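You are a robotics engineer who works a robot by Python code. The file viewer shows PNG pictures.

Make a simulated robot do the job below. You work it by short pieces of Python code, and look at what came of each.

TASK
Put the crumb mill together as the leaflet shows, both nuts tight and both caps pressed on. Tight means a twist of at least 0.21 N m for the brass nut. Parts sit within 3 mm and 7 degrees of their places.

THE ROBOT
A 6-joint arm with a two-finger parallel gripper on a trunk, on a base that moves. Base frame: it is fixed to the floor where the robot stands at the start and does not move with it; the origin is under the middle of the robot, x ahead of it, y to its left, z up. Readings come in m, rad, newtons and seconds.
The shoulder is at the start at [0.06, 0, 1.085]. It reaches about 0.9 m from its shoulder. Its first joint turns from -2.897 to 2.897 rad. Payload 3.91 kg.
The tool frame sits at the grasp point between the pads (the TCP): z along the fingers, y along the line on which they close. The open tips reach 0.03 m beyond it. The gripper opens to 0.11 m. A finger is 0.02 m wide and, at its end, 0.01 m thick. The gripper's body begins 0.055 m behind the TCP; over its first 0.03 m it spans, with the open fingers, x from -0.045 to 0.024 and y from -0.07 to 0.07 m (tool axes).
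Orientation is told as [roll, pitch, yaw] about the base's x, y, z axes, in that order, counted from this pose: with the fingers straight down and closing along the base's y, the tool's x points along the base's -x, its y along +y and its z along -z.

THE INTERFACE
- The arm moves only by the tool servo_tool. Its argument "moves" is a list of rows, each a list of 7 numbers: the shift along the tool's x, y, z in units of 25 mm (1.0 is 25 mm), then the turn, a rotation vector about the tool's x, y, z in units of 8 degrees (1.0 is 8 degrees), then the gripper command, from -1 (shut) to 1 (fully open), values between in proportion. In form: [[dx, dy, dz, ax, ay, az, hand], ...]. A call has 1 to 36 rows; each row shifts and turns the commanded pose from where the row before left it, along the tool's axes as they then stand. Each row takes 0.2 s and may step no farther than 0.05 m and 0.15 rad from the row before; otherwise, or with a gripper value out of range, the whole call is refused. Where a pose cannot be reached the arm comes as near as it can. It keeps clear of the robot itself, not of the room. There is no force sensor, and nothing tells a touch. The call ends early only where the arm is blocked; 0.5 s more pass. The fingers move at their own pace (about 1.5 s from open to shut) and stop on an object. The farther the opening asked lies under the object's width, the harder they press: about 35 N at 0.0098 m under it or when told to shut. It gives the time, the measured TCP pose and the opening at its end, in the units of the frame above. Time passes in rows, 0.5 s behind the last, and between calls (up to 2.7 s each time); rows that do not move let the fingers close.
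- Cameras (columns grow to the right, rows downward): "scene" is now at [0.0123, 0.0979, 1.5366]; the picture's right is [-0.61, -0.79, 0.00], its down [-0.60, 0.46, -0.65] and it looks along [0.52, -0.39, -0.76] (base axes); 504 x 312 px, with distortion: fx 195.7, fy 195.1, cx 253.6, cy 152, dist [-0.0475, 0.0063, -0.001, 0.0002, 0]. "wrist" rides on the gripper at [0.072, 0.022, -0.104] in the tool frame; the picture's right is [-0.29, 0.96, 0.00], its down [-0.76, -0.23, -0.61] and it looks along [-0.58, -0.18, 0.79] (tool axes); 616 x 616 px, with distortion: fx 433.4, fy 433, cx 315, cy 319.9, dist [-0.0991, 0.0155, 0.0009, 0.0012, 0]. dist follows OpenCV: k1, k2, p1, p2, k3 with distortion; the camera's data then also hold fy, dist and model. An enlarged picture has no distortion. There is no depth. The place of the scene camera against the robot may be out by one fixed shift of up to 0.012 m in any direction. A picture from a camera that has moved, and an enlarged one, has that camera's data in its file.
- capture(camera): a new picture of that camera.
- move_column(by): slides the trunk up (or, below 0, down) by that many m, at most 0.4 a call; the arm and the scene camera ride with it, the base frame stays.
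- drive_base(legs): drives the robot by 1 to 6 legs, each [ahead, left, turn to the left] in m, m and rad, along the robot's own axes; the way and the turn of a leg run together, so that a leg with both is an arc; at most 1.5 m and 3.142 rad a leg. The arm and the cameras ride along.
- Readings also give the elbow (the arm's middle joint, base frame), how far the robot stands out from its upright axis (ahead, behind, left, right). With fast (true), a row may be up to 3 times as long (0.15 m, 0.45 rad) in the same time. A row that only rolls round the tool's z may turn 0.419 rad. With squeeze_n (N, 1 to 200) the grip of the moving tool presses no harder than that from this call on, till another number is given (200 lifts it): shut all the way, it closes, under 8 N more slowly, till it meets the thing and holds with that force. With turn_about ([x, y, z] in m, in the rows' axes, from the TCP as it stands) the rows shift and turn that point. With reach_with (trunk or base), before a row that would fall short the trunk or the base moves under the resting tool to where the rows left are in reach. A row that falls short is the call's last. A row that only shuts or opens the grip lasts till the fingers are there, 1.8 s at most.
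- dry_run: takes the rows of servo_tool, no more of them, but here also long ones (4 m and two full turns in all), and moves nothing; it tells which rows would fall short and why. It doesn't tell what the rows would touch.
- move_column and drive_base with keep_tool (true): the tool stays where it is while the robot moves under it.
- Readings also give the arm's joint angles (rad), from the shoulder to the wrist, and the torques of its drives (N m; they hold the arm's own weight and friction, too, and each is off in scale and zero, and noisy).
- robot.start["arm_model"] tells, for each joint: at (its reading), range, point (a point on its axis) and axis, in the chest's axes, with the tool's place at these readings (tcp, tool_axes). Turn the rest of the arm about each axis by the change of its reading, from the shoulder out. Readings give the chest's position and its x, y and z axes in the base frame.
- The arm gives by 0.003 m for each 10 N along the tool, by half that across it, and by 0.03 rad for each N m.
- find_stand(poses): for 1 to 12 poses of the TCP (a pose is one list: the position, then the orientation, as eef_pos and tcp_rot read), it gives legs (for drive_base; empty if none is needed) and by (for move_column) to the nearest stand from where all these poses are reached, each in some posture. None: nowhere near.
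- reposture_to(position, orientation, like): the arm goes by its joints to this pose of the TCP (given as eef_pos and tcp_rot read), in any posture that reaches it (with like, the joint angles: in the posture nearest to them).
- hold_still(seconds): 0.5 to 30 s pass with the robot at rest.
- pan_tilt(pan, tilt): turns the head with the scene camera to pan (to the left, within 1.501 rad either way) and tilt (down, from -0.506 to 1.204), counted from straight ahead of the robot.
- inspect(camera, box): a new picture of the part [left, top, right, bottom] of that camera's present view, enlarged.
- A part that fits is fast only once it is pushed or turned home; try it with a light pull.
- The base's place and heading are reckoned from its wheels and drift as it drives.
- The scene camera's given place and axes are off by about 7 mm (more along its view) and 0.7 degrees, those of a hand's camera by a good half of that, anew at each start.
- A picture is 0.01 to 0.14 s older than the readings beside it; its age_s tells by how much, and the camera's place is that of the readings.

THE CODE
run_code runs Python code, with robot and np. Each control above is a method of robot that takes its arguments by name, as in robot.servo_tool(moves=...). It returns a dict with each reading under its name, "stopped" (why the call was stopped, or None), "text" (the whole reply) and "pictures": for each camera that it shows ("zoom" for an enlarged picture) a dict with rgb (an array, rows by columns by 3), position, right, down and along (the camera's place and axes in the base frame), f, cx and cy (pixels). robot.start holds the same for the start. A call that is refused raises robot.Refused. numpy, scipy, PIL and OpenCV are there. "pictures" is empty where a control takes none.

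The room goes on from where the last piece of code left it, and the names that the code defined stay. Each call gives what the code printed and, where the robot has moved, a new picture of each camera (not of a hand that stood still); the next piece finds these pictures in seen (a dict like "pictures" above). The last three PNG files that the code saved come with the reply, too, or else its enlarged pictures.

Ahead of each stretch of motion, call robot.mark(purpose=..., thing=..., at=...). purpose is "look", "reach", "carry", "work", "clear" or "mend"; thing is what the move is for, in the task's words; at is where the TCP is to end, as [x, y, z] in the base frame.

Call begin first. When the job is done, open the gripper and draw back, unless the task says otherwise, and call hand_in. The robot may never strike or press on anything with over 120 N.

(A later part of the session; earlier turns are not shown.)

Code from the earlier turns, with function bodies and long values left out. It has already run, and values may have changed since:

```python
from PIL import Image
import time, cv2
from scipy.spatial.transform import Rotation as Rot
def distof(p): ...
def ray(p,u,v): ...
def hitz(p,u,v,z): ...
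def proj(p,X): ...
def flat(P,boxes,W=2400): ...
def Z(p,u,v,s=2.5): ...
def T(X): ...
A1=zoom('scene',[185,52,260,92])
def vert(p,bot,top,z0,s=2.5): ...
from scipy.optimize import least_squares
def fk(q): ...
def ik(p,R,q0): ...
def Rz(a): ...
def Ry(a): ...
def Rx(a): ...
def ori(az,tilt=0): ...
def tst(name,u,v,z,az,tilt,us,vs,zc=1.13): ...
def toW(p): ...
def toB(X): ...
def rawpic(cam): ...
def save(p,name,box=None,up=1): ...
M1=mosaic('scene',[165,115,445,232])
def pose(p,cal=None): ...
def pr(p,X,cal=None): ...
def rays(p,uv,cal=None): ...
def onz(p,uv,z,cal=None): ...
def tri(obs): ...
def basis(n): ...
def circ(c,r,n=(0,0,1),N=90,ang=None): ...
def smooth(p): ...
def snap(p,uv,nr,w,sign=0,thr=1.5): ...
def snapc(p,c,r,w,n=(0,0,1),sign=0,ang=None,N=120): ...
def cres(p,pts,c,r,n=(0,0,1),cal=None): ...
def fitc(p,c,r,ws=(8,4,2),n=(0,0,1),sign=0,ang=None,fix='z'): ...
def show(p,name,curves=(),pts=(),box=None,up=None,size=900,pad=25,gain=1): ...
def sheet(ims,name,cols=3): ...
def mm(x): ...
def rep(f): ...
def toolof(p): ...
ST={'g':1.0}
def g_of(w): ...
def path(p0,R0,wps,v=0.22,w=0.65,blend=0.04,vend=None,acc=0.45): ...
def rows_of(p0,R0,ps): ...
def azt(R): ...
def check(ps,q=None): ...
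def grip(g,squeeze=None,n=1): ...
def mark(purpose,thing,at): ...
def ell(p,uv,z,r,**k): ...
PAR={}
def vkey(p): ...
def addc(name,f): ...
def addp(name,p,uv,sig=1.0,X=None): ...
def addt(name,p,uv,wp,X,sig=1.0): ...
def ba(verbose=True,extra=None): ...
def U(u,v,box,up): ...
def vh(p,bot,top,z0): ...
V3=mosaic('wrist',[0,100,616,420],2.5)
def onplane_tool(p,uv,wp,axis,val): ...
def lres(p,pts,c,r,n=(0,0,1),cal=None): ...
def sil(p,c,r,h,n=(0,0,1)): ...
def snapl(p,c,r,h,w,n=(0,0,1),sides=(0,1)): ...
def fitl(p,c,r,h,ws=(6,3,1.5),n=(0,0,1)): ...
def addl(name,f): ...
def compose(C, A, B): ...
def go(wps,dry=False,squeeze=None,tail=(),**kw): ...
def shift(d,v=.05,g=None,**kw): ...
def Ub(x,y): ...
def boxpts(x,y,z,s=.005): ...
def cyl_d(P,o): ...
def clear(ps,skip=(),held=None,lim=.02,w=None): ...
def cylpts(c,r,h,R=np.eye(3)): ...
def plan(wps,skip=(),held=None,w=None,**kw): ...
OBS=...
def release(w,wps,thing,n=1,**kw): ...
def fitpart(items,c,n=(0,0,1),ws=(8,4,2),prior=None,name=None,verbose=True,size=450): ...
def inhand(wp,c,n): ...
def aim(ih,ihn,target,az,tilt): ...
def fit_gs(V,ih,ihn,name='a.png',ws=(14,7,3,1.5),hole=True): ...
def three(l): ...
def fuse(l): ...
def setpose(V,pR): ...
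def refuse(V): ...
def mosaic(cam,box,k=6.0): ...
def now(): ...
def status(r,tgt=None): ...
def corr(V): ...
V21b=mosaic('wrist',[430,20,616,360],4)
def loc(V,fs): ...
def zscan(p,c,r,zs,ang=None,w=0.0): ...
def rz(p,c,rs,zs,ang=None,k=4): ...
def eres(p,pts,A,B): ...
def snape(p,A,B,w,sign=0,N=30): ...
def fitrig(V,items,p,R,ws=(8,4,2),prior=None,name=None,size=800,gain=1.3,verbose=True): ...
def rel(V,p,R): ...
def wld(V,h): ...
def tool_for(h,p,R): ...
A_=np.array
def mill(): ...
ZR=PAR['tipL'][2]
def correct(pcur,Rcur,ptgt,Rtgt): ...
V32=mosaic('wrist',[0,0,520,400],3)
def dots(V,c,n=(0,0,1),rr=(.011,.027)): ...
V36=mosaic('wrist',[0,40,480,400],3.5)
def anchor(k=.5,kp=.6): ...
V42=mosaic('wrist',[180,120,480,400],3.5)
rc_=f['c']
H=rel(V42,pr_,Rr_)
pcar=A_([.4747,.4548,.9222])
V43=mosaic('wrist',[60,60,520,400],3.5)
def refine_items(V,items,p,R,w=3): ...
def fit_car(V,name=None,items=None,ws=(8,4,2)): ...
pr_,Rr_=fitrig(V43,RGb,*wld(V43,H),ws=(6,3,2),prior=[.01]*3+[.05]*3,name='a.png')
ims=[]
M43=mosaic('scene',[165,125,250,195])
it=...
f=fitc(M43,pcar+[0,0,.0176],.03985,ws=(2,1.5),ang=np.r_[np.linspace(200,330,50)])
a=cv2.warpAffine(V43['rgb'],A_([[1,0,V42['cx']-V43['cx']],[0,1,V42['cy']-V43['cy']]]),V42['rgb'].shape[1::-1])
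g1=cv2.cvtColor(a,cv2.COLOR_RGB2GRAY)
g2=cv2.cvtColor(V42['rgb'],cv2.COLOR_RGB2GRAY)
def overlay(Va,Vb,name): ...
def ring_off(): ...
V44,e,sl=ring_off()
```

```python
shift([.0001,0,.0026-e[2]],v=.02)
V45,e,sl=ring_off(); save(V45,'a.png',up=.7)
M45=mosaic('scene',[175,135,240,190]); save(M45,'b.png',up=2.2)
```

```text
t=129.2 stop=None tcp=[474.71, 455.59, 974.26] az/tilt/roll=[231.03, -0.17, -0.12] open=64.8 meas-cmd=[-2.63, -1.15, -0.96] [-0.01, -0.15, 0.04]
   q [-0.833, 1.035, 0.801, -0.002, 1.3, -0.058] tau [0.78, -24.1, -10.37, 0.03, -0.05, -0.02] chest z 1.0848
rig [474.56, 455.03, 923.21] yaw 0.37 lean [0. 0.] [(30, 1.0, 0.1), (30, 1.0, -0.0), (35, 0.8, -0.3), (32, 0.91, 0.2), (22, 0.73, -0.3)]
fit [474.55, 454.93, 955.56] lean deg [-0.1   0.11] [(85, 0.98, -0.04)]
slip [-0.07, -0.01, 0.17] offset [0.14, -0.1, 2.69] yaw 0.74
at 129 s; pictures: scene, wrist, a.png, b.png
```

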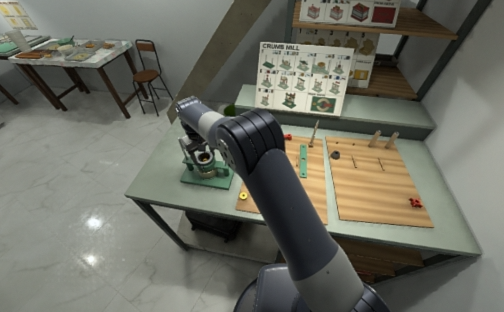

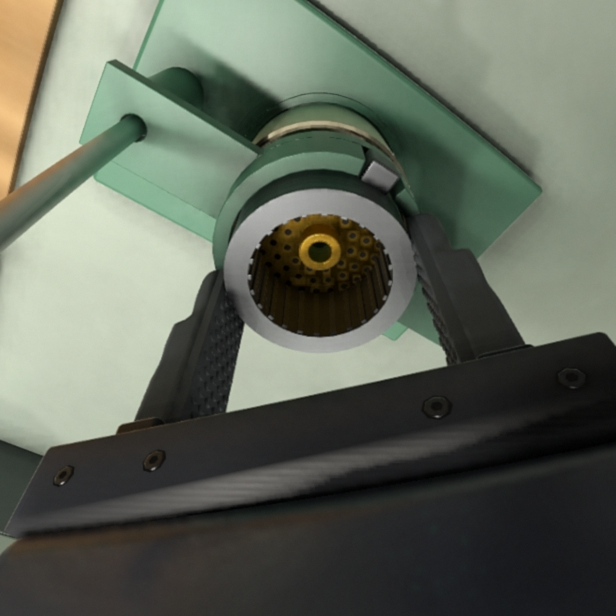

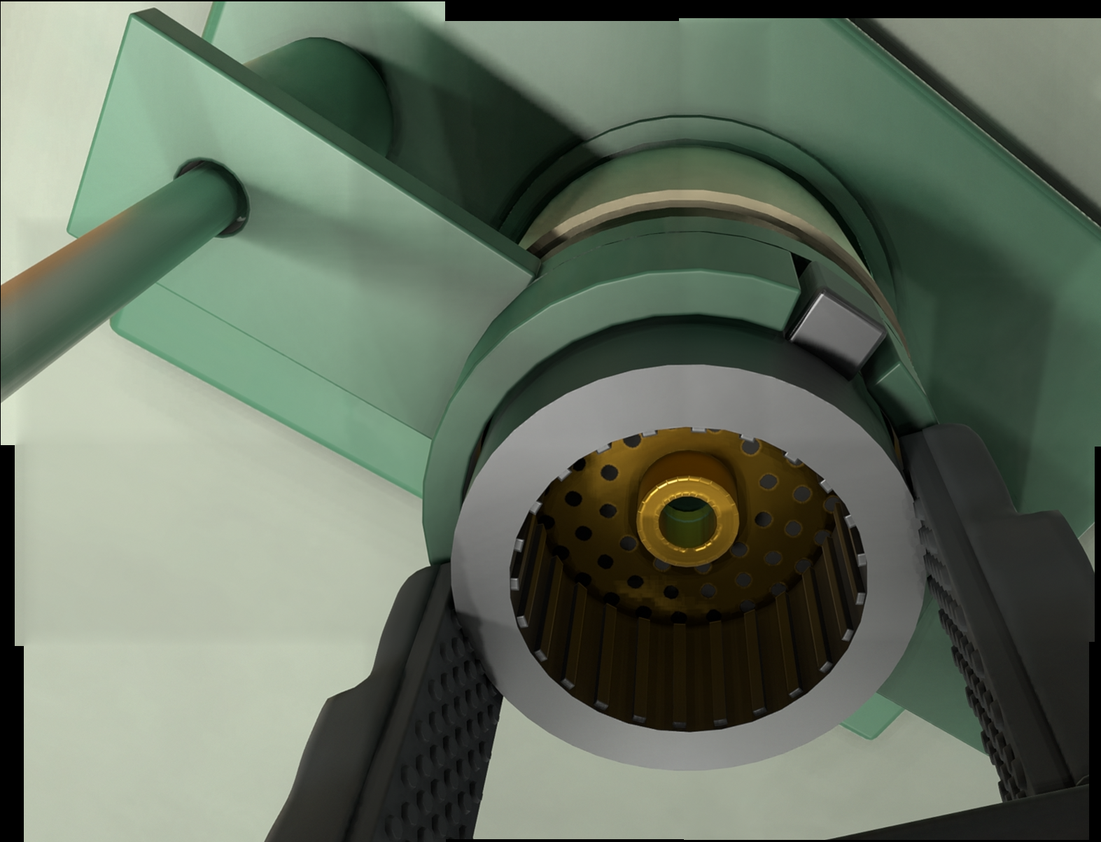

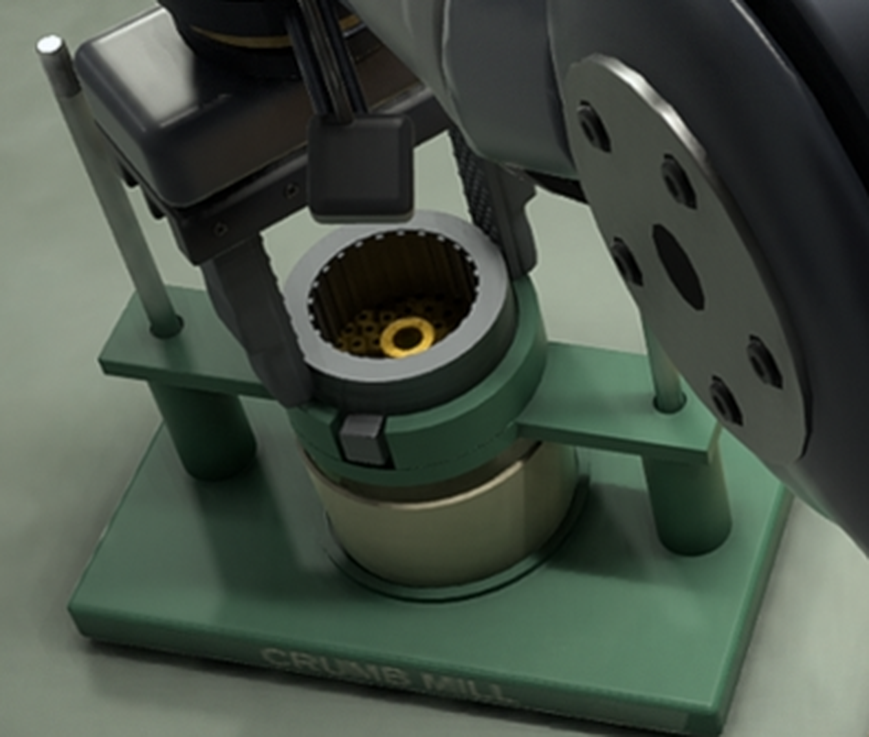

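```python
C=ST['C']
release(.084,[(C[0]+[0,0,.032],C[1],None,.1)],'grey grinding ring',n=1)
V46=mosaic('wrist',[60,40,520,360],3)
pk,Rk=fit_car(V46,ws=(14,7,4,2)); c,n=fitpart([(V46,'c',0,.03307,0,np.r_[np.linspace(-55,55,40),np.linspace(160,285,50)])],pk+[0,0,.032],ws=(6,3,2)); print('ring',mm(c-pk))
f=fitc(V46,pk+[0,0,.0118],.0046,ws=(6,3,2),sign=1); print('sieve hole',rep(f),mm(f['c']-pk))
OBS['ringM']=(.4747,.4548,.033,0,.955)
a=show(M1,None,box=[850,25,960,215],size=950); 
pz=toW(dict(A1,cam='scene')); b_=show(pz,None,box=[15,85,125,275],size=950)
sheet([a,b_],'a.png')
sheet([show(M1,None,box=[995,210,1075,285],size=500),show(V3,None,box=[10,370,380,680],size=500),show(V21b,None,box=[150,0,900,400],size=900,gain=1.2)],'b.png')
```

```text
t=130.9 stop=None tcp=[474.12, 456.82, 1005.41] az/tilt/roll=[231.01, -0.1, -0.11] open=83.6 meas-cmd=[-3.21, 0.08, -1.81] [-0.06, -0.09, 0.02]
   q [-0.834, 1.002, 0.763, -0.002, 1.372, -0.056] tau [0.72, -22.63, -9.36, 0.02, 0.12, -0.04] chest z 1.0848
rig [474.72, 455.3, 922.64] yaw 0.36 lean [ 0. -0.] [(30, 1.0, 0.1), (30, 1.0, 0.1), (35, 0.89, -0.3), (32, 0.94, 0.2), (24, 0.79, 0.0)]
fit [474.91, 455.31, 953.79] lean deg [ 0.03 -0.02] [(88, 0.99, -0.04)]
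ring [0.19, 0.01, 31.15]
sieve hole c=[474.57, 455.13, 934.44] d=9.10 frac=0.79 rms=0.19 [-0.15, -0.17, 11.8]
at 131 s; pictures: scene, wrist, a.png
```

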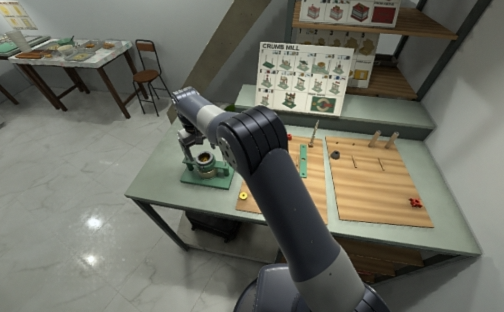

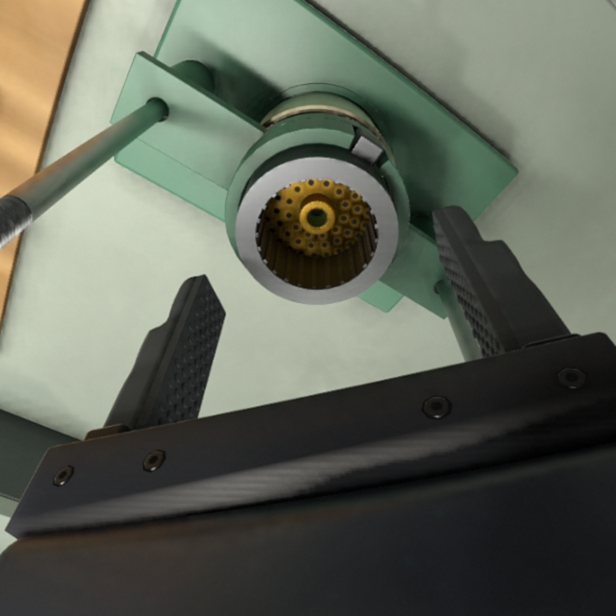

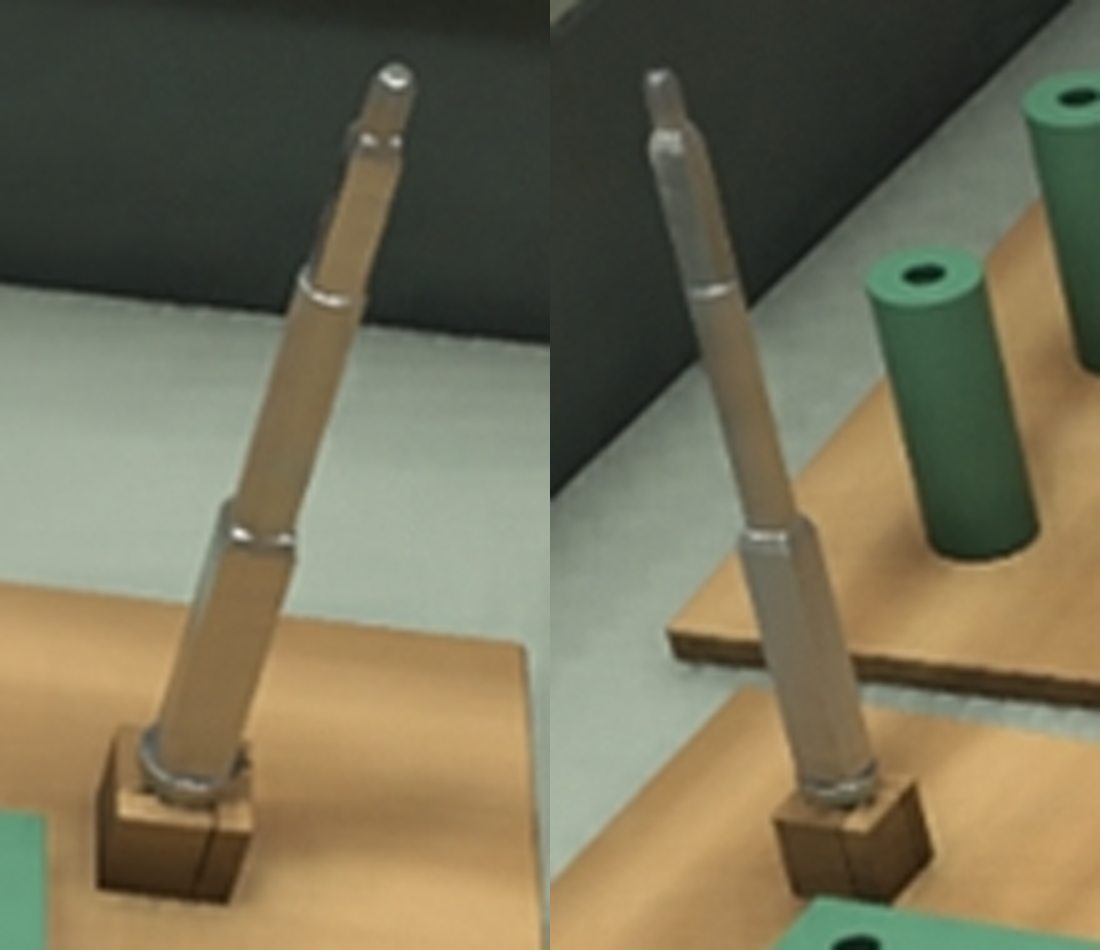

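```python
sheet([show(M1,None,box=[995,210,1075,285],size=500),show(V3,None,box=[10,370,380,680],size=500),show(V21b,None,box=[150,0,900,400],size=900,gain=1.2)],'d.png')
b=[850,25];u=5.0
B=onz(M1,U(190,772,b,u),.862); print('collar at 862',mm(B))
print('block',mm(vh(M1,U(232,902,b,u),U(251,832,b,u),.845)),[mm(onz(M1,U(*c,b,u),.861)) for c in((118,815),(251,832),(120,728))])
for n_,c in dict(collar=(194,765),sq1top=(262,522),sq2bot=(331,280),sq2top=(378,138),tip=(396,73)).items():
    o,d=rays(M1,U(*c,b,u)); d=d[0]; t_=((A_([.7195,.0255])-o[:2])@d[:2])/(d[:2]@d[:2]); print(n_,mm(o+t_*d))
```

```text
collar at 862 [721.9, 26.01, 862.0]
block [[711.15, 15.91, 845.0], [711.26, 16.4, 861.02]] [[711.22, 36.98, 861.0], [711.28, 16.39, 861.0], [730.87, 36.79, 861.0]]
collar [719.64, 26.2, 865.84]
sq1top [719.82, 27.06, 918.3]
sq2bot [719.94, 27.68, 966.4]
sq2top [719.84, 27.19, 993.13]
tip [719.89, 27.42, 1004.81]
at 131 s; pictures: none, as the robot has not moved
```

```python
sheet([show(M1,None,box=[995,210,1075,285],size=560),show(V3,None,box=[10,370,380,680],size=555),show(V21b,None,box=[250,50,850,400],size=900,gain=1.2)],'d.png',2)
```

```text
at 131 s; pictures: d.png
```

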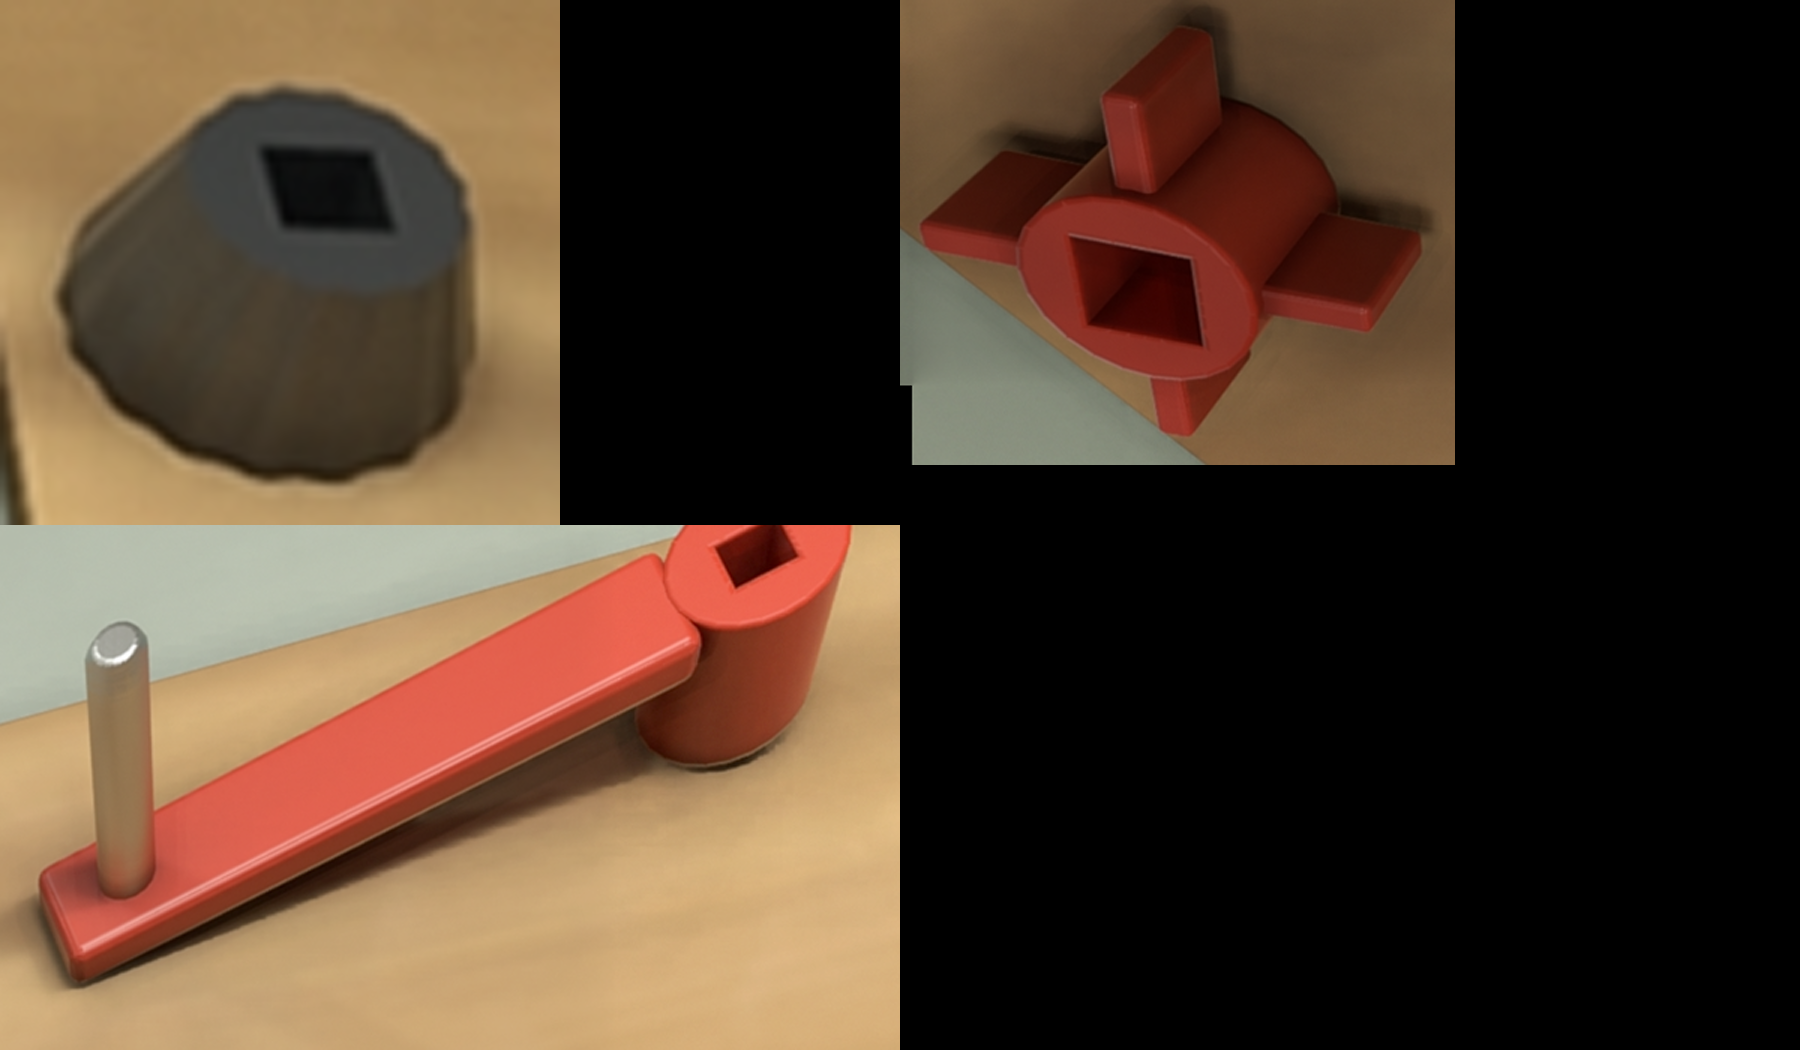

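```python
def sq(P):
    P=A_(P); c=P.mean(0); e=np.roll(P,-1,0)-P; z=(e[:,0]+1j*e[:,1]); return mm(c),(np.abs(z)*1000).round(2),(np.degrees(np.angle((z**4).sum()))/4).round(2)
b=[995,210];u=7
cb=fitc(M1,[.6766,-.087,.845],.021,ws=(3,2,1.5),ang=np.linspace(70,260,60)); print('cone foot',rep(cb))
_,X=vh(M1,pr(M1,cb['c'])[0],U(328,190,b,u),.845); print(mm(X)); ct=fitc(M1,X,.013,ws=(2,1.5)); print(rep(ct))
print('cone',sq([onz(M1,U(*c,b,u),X[2]) for c in((259,146),(376,151),(397,234),(280,228))]))
b=[10,370];u=1.5; rd=PAR['red']; print(mm(rd)); Vc=corr(V3)
print('red',sq([onz(Vc,U(c[0]-900,c[1],b,u),rd[2]) for c in((1069,236),(1193,259),(1203,346),(1086,323))]))
for dz in(.002,.003):
  for c in((1120,95),(921,236),(1369,319),(1176,434)):
    X=onz(Vc,U(c[0]-900,c[1],b,u),rd[2]-dz)-rd[:3]; print(dz,round(np.hypot(*X[:2])*1000,1),round(np.degrees(np.arctan2(X[1],X[0])),1))
```

```text
cone foot c=[674.78, -85.76, 845.0] d=42.49 frac=1.00 rms=0.23
[674.73, -85.87, 868.64]
c=[674.74, -85.76, 868.64] d=29.30 frac=0.89 rms=0.18
cone ([674.8, -85.87, 868.64], array([12.39, 11.91, 12.26, 11.77]), np.float64(6.38))
[478.42, -372.06, 867.37, 11.96]
red ([478.35, -372.27, 867.37], array([12.29, 12.  , 12.05, 11.69]), np.float64(-41.55))
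0.002 23.4 138.6
0.002 22.9 -131.6
0.002 22.8 50.2
0.002 22.4 -40.9
0.003 22.7 140.0
0.003 23.6 -129.4
0.003 22.4 48.0
0.003 23.4 -42.3
at 131 s; pictures: none, as the robot has not moved
```

```python
OBS['shaft']=(.7205,.0267,.008,0,1.005)
C=anchor(kp=.5); Rs=ori(180); hov=A_([.7195,.0267,1.046])
wps=[([.39,.458,1.025],ori(231),None),([.39,.30,1.05],ori(222),g_of(.06)),([.66,.06,1.06],ori(184),g_of(.034)),(hov,Rs,None,.1)]
bl=[.04,.06,.04,0]; ps=path(*C,wps,blend=bl); clear(ps); c_=check(ps); print(c_[-1].round(2),c_[:,6:].max(0).round(2))
print(robot.dry_run(moves=rows_of(*C,ps))['text'])
```

```text
clearance mm: {'shaft/finger': (13.7, 0.96)}
[-0.04  1.17  0.33  0.    1.65  0.04  0.    0.08] [0.   0.14]
every row is in reach
at 131 s; pictures: scene, wrist
```

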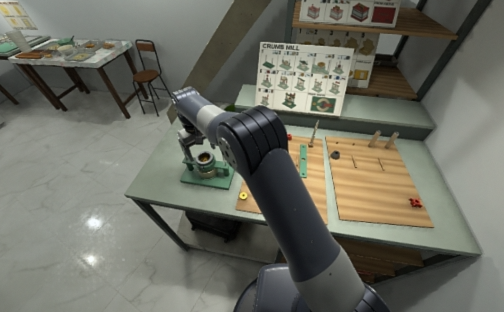

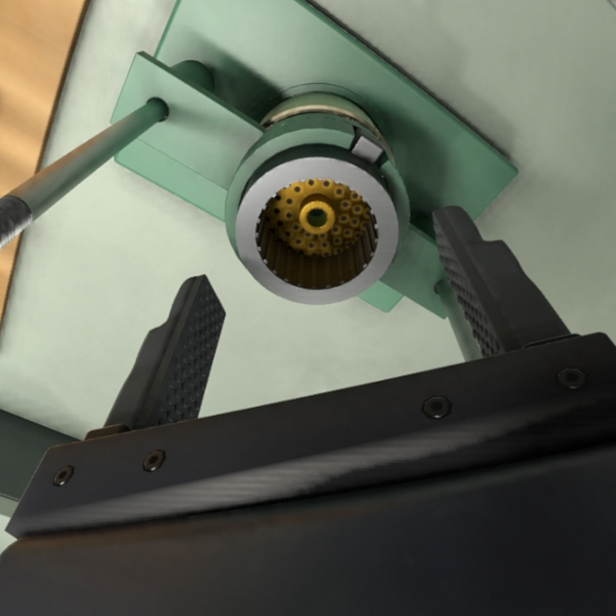

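```python
mark('reach','shaft',[.7195,.0267,.999])
go(wps,blend=bl)
V47=mosaic('wrist',[255,100,385,300],6); save(V47,'a.png')
V47b=mosaic('wrist',[0,0,616,420],2.5); save(V47b,'b.png',up=.7)
```

```text
t=135.3 stop=None tcp=[720.19, 26.04, 1045.18] az/tilt/roll=[180.05, -0.14, 0.15] open=34.3 meas-cmd=[0.69, -0.66, -0.82] [0.15, -0.14, 0.05]
   q [-0.038, 1.155, 0.351, 0.003, 1.632, 0.037] tau [0.93, -24.17, -9.77, -0.06, -0.12, 0.04] chest z 1.0842
at 135 s; pictures: scene, wrist, a.png, b.png
```

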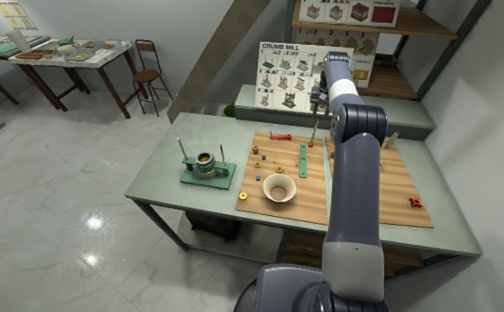

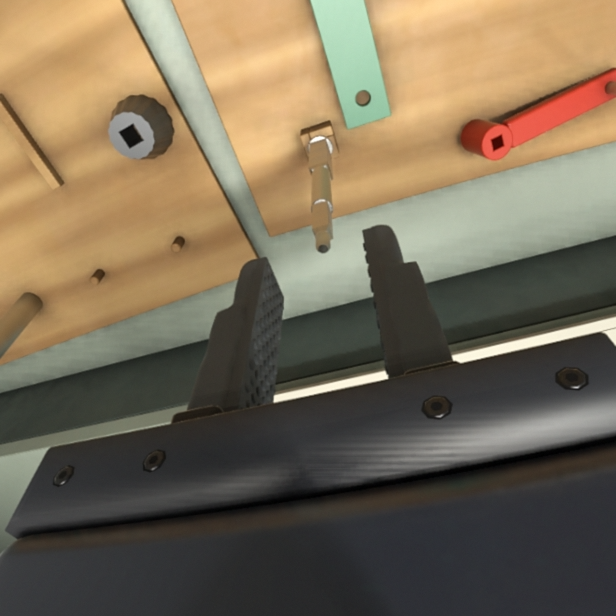

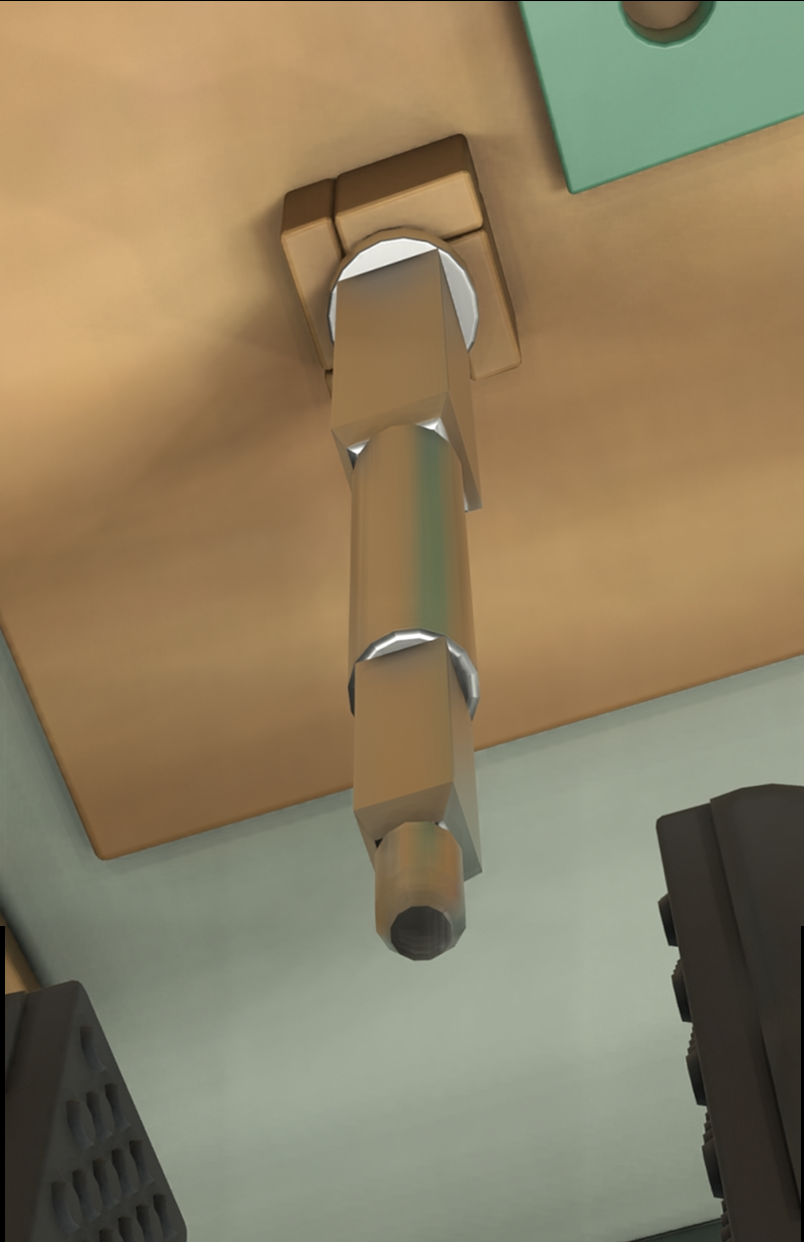

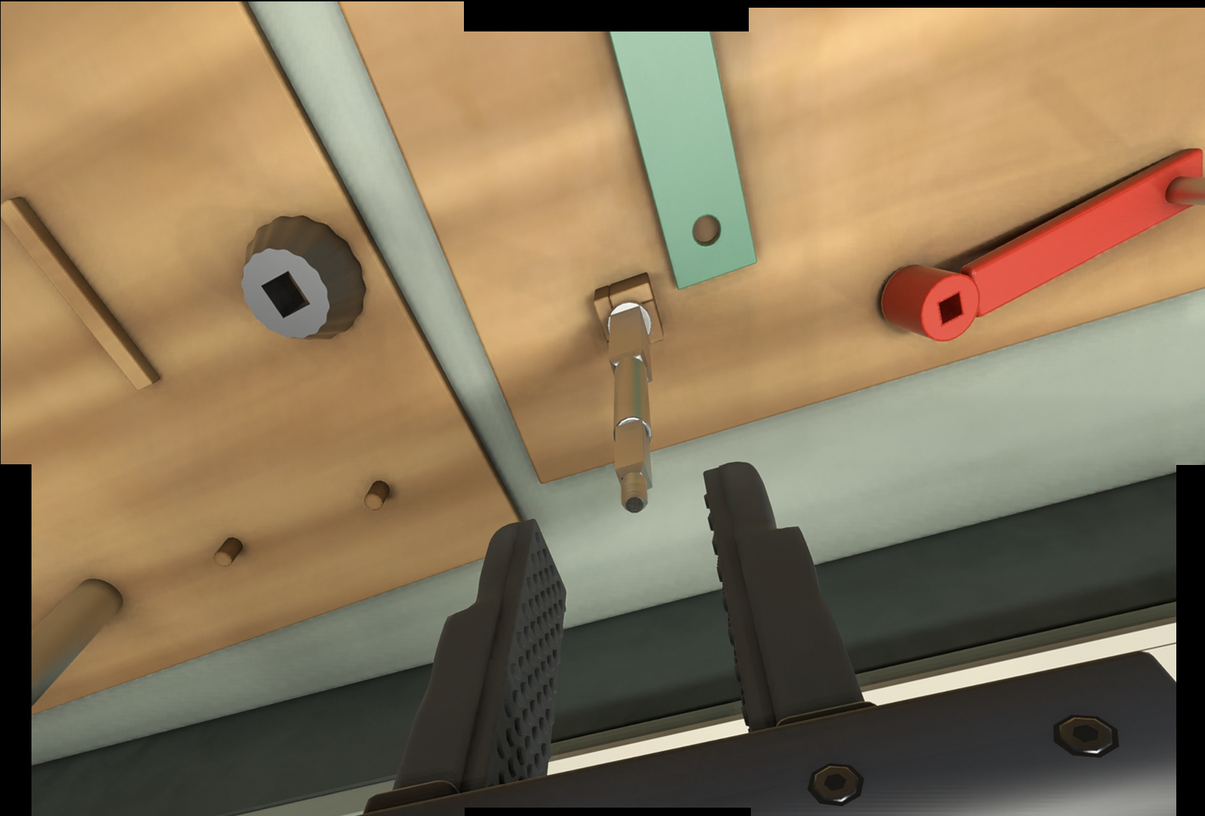

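```python
b=[850,25];u=5.0
ft=ell(V47,(421,932),1.005,.002,ws=(6,3,1.5),sign=1); print('tip',rep(ft))
fc=ell(V47,(404,313),.866,.0078,ws=(5,3,1.5),ang=np.linspace(80,300,60)); print('collar',rep(fc))
SHO=dict(l0a=((338,280),(-1,-1),'l','z0'),l0b=((438,250),(-1,1),'l','z0'),l1a=((332,431),(-1,-1),'l','z1'),l1b=((444,398),(-1,1),'l','z1'),l1c=((481.5,508),(1,1),'l','z1'),
 u0a=((356,663),(-1,-1),'u','z2'),u0b=((445,637),(-1,1),'u','z2'),u1a=((355,810),(-1,-1),'u','z3'),u1b=((453,783),(-1,1),'u','z3'),u1c=((482,870),(1,1),'u','z3'))
def shm(x): return x[:3],Rot.from_rotvec([x[3],x[4],0]).as_matrix()@Rot.from_rotvec([0,0,x[5]]).as_matrix(),dict(l=x[6],u=x[7],z0=0,z1=x[8],z2=x[9],z3=x[10],z4=x[11])
M1o=[(U(396,73,b,u),(0,0),'l','z4'),(U(297,553,b,u),(-1,-1),'l','z1'),(U(222,547,b,u),(-1,1),'l','z1'),(U(233,777,b,u),(-1,-1),'l','z0'),(U(162,765,b,u),(-1,1),'l','z0')]
def res(x):
    p,R,D=shm(x); pt=lambda s,k,z:p+R@[s[0]*D[k],s[1]*D[k],D[z]]
    e=[pr(V47,pt(s,k,z))[0]-uv for uv,s,k,z in SHO.values()]+[(pr(V47,pt((0,0),'l','z4'))[0]-pr(V47,ft['c'])[0])*2]+[(pr(M1,pt(s,k,z))[0]-uv)*1.2 for uv,s,k,z in M1o]
    return np.r_[np.concatenate(e),x[3:5]/.02]
s=least_squares(res,[.7205,.0267,.866,0,0,0,.0055,.0035,.05,.1,.125,.139],x_scale=1e-3); print(s.fun.round(1)); psh,Rsh,DS=shm(s.x)
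print(mm(psh),np.degrees(s.x[3:6]).round(2),{k:round(v*1000,2) for k,v in DS.items()},'tip',mm(psh+Rsh@[0,0,DS['z4']]))
print('collar',rz(V47,psh,np.arange(.007,.0086,.0001),psh[2]+np.arange(-.005,.002,.0002),ang=np.linspace(120,280,60),k=3))
l=fitl(V47,psh+Rsh@[0,0,.06],.005,np.linspace(0,.035,30),ws=(5,3,1.5),n=Rsh[:,2]); print(rep(l))
l=fitl(V47,psh+Rsh@[0,0,.130],.003,np.linspace(0,.006,12),ws=(5,3,1.5),n=Rsh[:,2]); print(rep(l))
```

```text
tip c=[718.9, 27.48, 1005.0] d=3.89 frac=0.97 rms=0.29
collar c=[720.11, 27.2, 866.0] d=15.67 frac=0.88 rms=0.30
[ 0.5  1.1 -1.7 -1.   0.9  0.9  2.7 -2.2 -1.9  1.   0.3  0.2 -0.6 -0.2 -0.6  0.2 -0.5 -1.1 -1.2  0.9  0.8  0.1 -0.1  0.9 -0.3  0.2  0.5 -0.5 -1.5 -0.8 -0.9  0.   0.   0.1]
[718.71, 27.52, 870.89] [0.02 0.12 0.27] {'l': np.float64(5.29), 'u': np.float64(3.43), 'z0': 0, 'z1': np.float64(47.55), 'z2': np.float64(96.28), 'z3': np.float64(120.99), 'z4': np.float64(133.95)} tip [718.99, 27.48, 1004.84]
collar [(np.float64(15.4), np.float64(870.69), 14.7), (np.float64(15.4), np.float64(865.89), 13.0), (np.float64(15.8), np.float64(868.29), 13.0)]
c=[718.83, 27.46, 930.89] d=9.85 frac=0.97 rms=0.14
c=[718.98, 27.45, 1000.89] d=5.79 frac=0.58 rms=0.27
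at 135 s; pictures: none, as the robot has not moved
```

```python
C=anchor(kp=.5); Rs=ori(180.3); tg=A_([.7189,.0275,.9995])
go([(tg+[0,0,.02],Rs,g_of(.026),.08),(tg,Rs,None,.05)],blend=.008)
V48=mosaic('wrist',[265,120,385,350],6)
p,R=now(); print(mm(R.T@(psh+[0,0,.12]-p)))
ft=fitc(V48,psh+Rsh@[0,0,DS['z4']],.00195,ws=(20,10,4,2),sign=1); print(rep(ft)); ihs=R.T@(ft['c']-p); print(mm(ihs))
save(V48,'b.png',up=.6)
if np.linalg.norm(ihs[:2])<.0025:
    grip(g_of(.001),squeeze=22)
V49=mosaic('wrist',[265,120,385,350],6); save(V49,'a.png')
```

```text
t=136.9 stop=None tcp=[718.89, 27.88, 999.96] az/tilt/roll=[180.4, 0.15, -0.03] open=26.2 meas-cmd=[-0.01, 0.38, 0.46] [-0.03, 0.15, 0.1]
   q [-0.042, 1.175, 0.447, 0.0, 1.522, 0.035] tau [1.5, -23.36, -10.09, 0.03, 0.12, -0.03] chest z 1.0842
[0.16, -0.36, 9.07]
c=[718.77, 26.9, 1004.84] d=3.89 frac=0.77 rms=0.37
[0.13, -0.98, -4.88]
t=138.1 stop=None tcp=[718.9, 28.44, 999.7] az/tilt/roll=[180.39, 0.14, -0.18] open=6.3 meas-cmd=[-0.0, 0.94, 0.2] [-0.18, 0.14, 0.09]
   q [-0.044, 1.173, 0.45, -0.002, 1.52, 0.037] tau [0.44, -25.06, -9.74, 0.08, 0.23, 0.06] chest z 1.0842
at 138 s; pictures: scene, wrist, b.png, a.png
```

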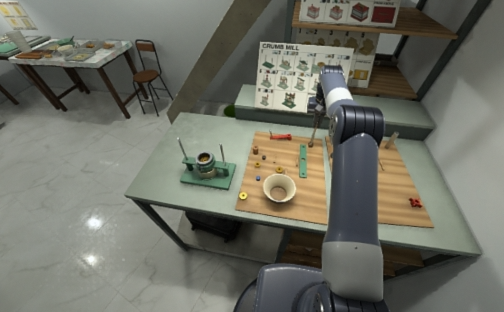

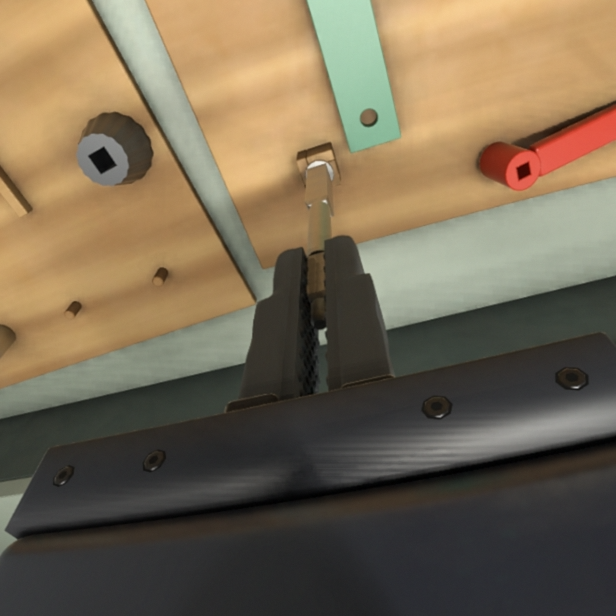

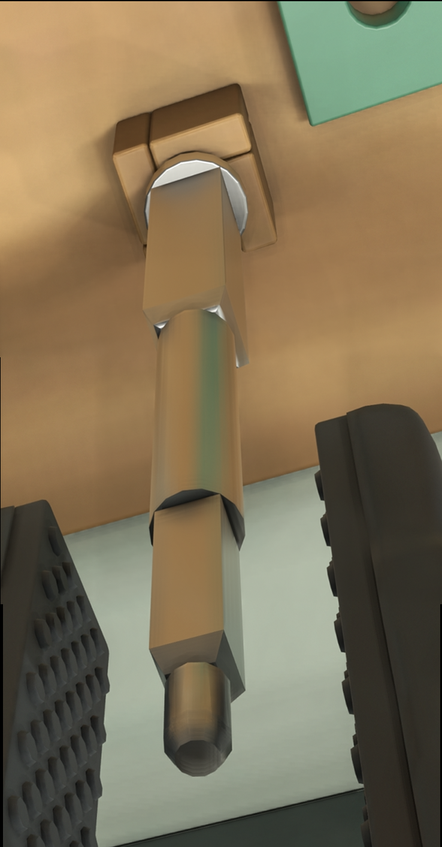

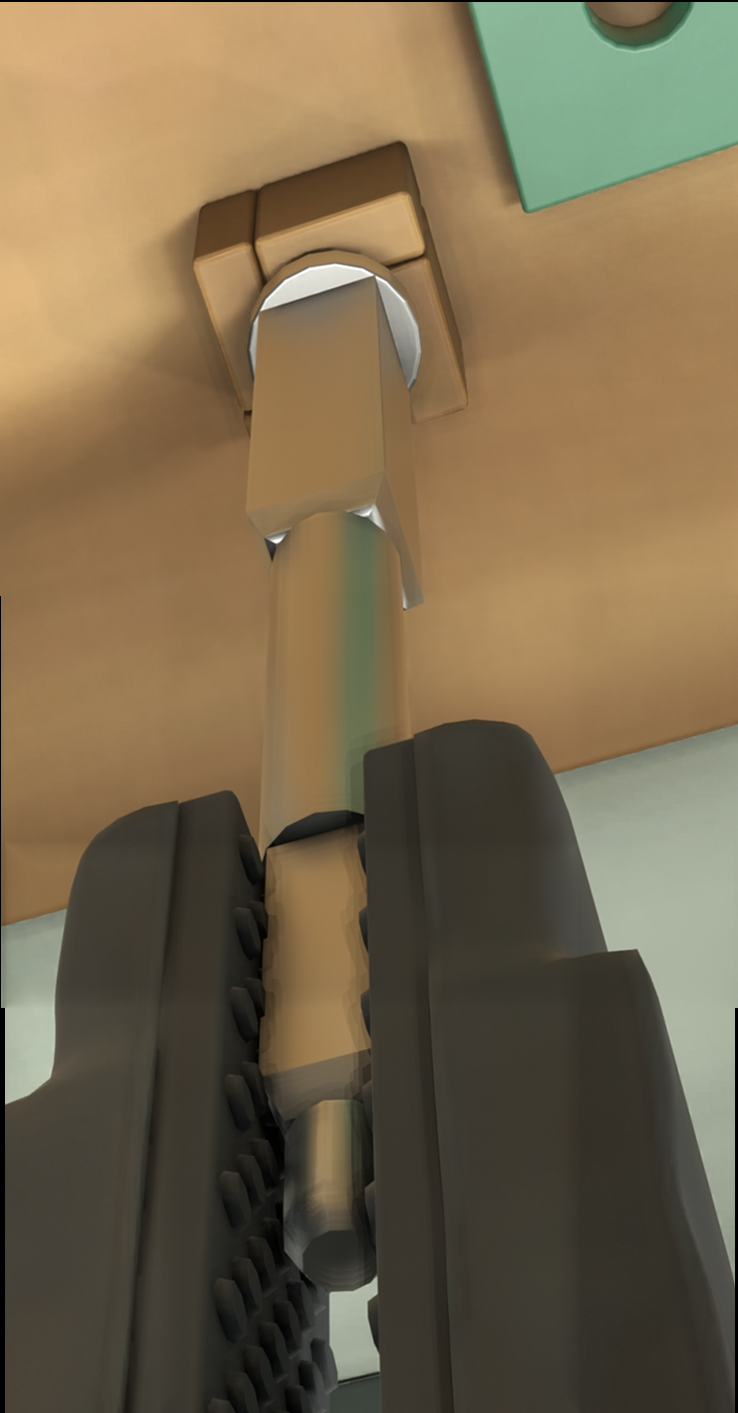

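```python
k_=(1.1495-.869)/(1.1495-.87089); hl=DS['l']*k_; dz0=.00189
DS2=dict(l=hl,z1=DS['z1']+dz0,z2=DS['z2']+dz0,z3=DS['z3']+dz0,z4=DS['z4']+dz0)
psh2=onz(V47,pr(V47,psh)[0],.869); print(mm(psh2),hl)
SH=[('c',A_([0,0,0.]),.0078,0,np.r_[np.linspace(85,125,12),np.linspace(148,212,20),np.linspace(232,255,8)],1),('e',A_([-hl,-.004,0]),A_([-hl,.004,0]),0),('e',A_([-hl,-hl,.012]),A_([-hl,-hl,.047]),0),
    ('l',A_([0,0,.058]),.00495,np.linspace(0,.028,20),(0,1)),('e',A_([-DS['u'],-.003,DS2['z2']]),A_([-DS['u'],.002,DS2['z2']]),0),('c',A_([0,0,DS2['z4']]),.00195,0,None,1)]
for V_,nm in((V47,None),(V48,None),(V49,'a.png')):
    p_,R_=fitrig(V_,SH,psh2,Rz(.3),ws=(12,6,3,2),prior=[.002,.002,.0003,.02,.02,.003],name=nm)
H=rel(V49,p_,R_); print(mm(H[0]))
del OBS['shaft']; OBS['block']=(.721,.0265,.015,0,.862)
C=anchor(kp=.5); held=H[0]+np.vstack([cylpts([0,0,-.024],.004,.024),cylpts([0,0,-.003],.008,.055),cylpts([0,0,.05],.005,.08)])@H[1].T
ZH=.9343; ph,Rm=tool_for(H,[.4746,.4547,ZH+.024+.007],Rz(.5)); pd=ph+[0,0,-.028]; print(mm(ph),azt(Rm))
wps=[(C[0]+[0,0,.024],C[1],None,.05),(C[0]+[-.004,0,.04],C[1],None,.12),([.60,.10,1.10],ori(180),None),([.41,.31,1.128],Rm,None),([.42,.455,1.128],Rm,None,.16),(ph+[0,0,.03],Rm,None,.12),(ph,Rm,None,.06)]
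bl=[.001,.008,.08,.07,.03,.008,0]; ps=path(*C,wps,blend=bl); clear(ps,held=held); c_=check(ps); print(c_[-1].round(2),c_[:,6:].max(0).round(2),c_[:,2].min(),c_[:,4].max())
```

```text
[719.22, 27.38, 869.0] 0.0053223454575286955
rig [719.16, 27.34, 868.98] yaw 0.37 lean [-0.07  0.04] [(35, 0.77, -0.2), (30, 1.0, -0.0), (22, 0.0, -1.8), (39, 1.0, -0.1), (3, 0.0, 1.9), (70, 0.99, -0.0)]
rig [718.7, 26.84, 869.18] yaw 0.35 lean [-0.03  0.04] [(31, 0.94, -0.2), (30, 1.0, 0.1), (3, 0.0, -2.2), (37, 0.86, 0.1), (6, 0.0, 2.5), (64, 0.94, -0.0)]
rig [718.61, 27.78, 869.08] yaw 0.35 lean [-0.08  0.16] [(37, 0.92, -0.2), (30, 1.0, 0.1), (29, 0.93, 0.2), (62, 0.81, 0.0)]
[-0.04, -0.24, 130.62]
[475.06, 455.01, 1095.92] (np.float64(180.54), np.float64(0.22), np.float64(-0.02))
clearance mm: {'ringM/held': (-13.7, 0.98), 'block/held': (-9.1, 0.0), 'carM/held': (1.3, 0.98), 'table/held': (8.9, 0.0)}
[-0.83  0.94  0.6   0.    1.6   0.82  0.    0.03] [0.   0.18] 0.41190500144466174 1.6780428039571338
at 138 s; pictures: a.png
```

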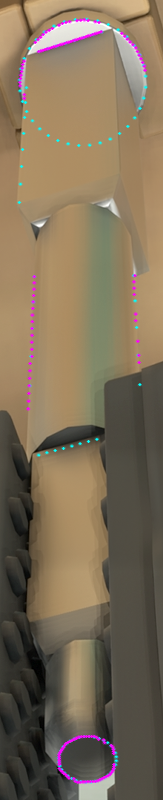

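```python
SH=[SH[0],SH[1],SH[3],SH[5]]
mark('carry','shaft',pd)
go(wps,blend=bl)
V50=mosaic('wrist',[255,100,385,350],6); save(V50,'a.png',up=.8)
V50b=mosaic('wrist',[60,0,560,330],3); save(V50b,'b.png',up=.8)
M50=mosaic('scene',[165,115,245,190]); save(M50,'c.png',up=2.4)
p_,R_=fitrig(V50,SH,*wld(V50,H),ws=(8,4,2),prior=[.002,.002,.0003,.02,.02,.003]); H2=rel(V50,p_,R_); print(mm(H2[0]))
```

```text
t=143.3 stop=None tcp=[474.41, 456.64, 1096.65] az/tilt/roll=[180.36, 0.27, -0.1] open=6.3 meas-cmd=[-0.65, 1.64, 0.73] [-0.08, 0.04, -0.18]
   q [-0.833, 0.949, 0.588, 0.003, 1.607, 0.826] tau [1.17, -22.69, -10.0, 0.02, -0.07, -0.02] chest z 1.0841
rig [473.83, 456.08, 966.12] yaw 0.34 lean [0.03 0.12] [(22, 0.59, -0.2), (27, 1.0, 0.0), (35, 0.94, 0.0), (62, 0.87, 0.0)]
[-0.02, -0.33, 130.54]
at 143 s; pictures: scene, wrist, a.png, b.png, c.png
```

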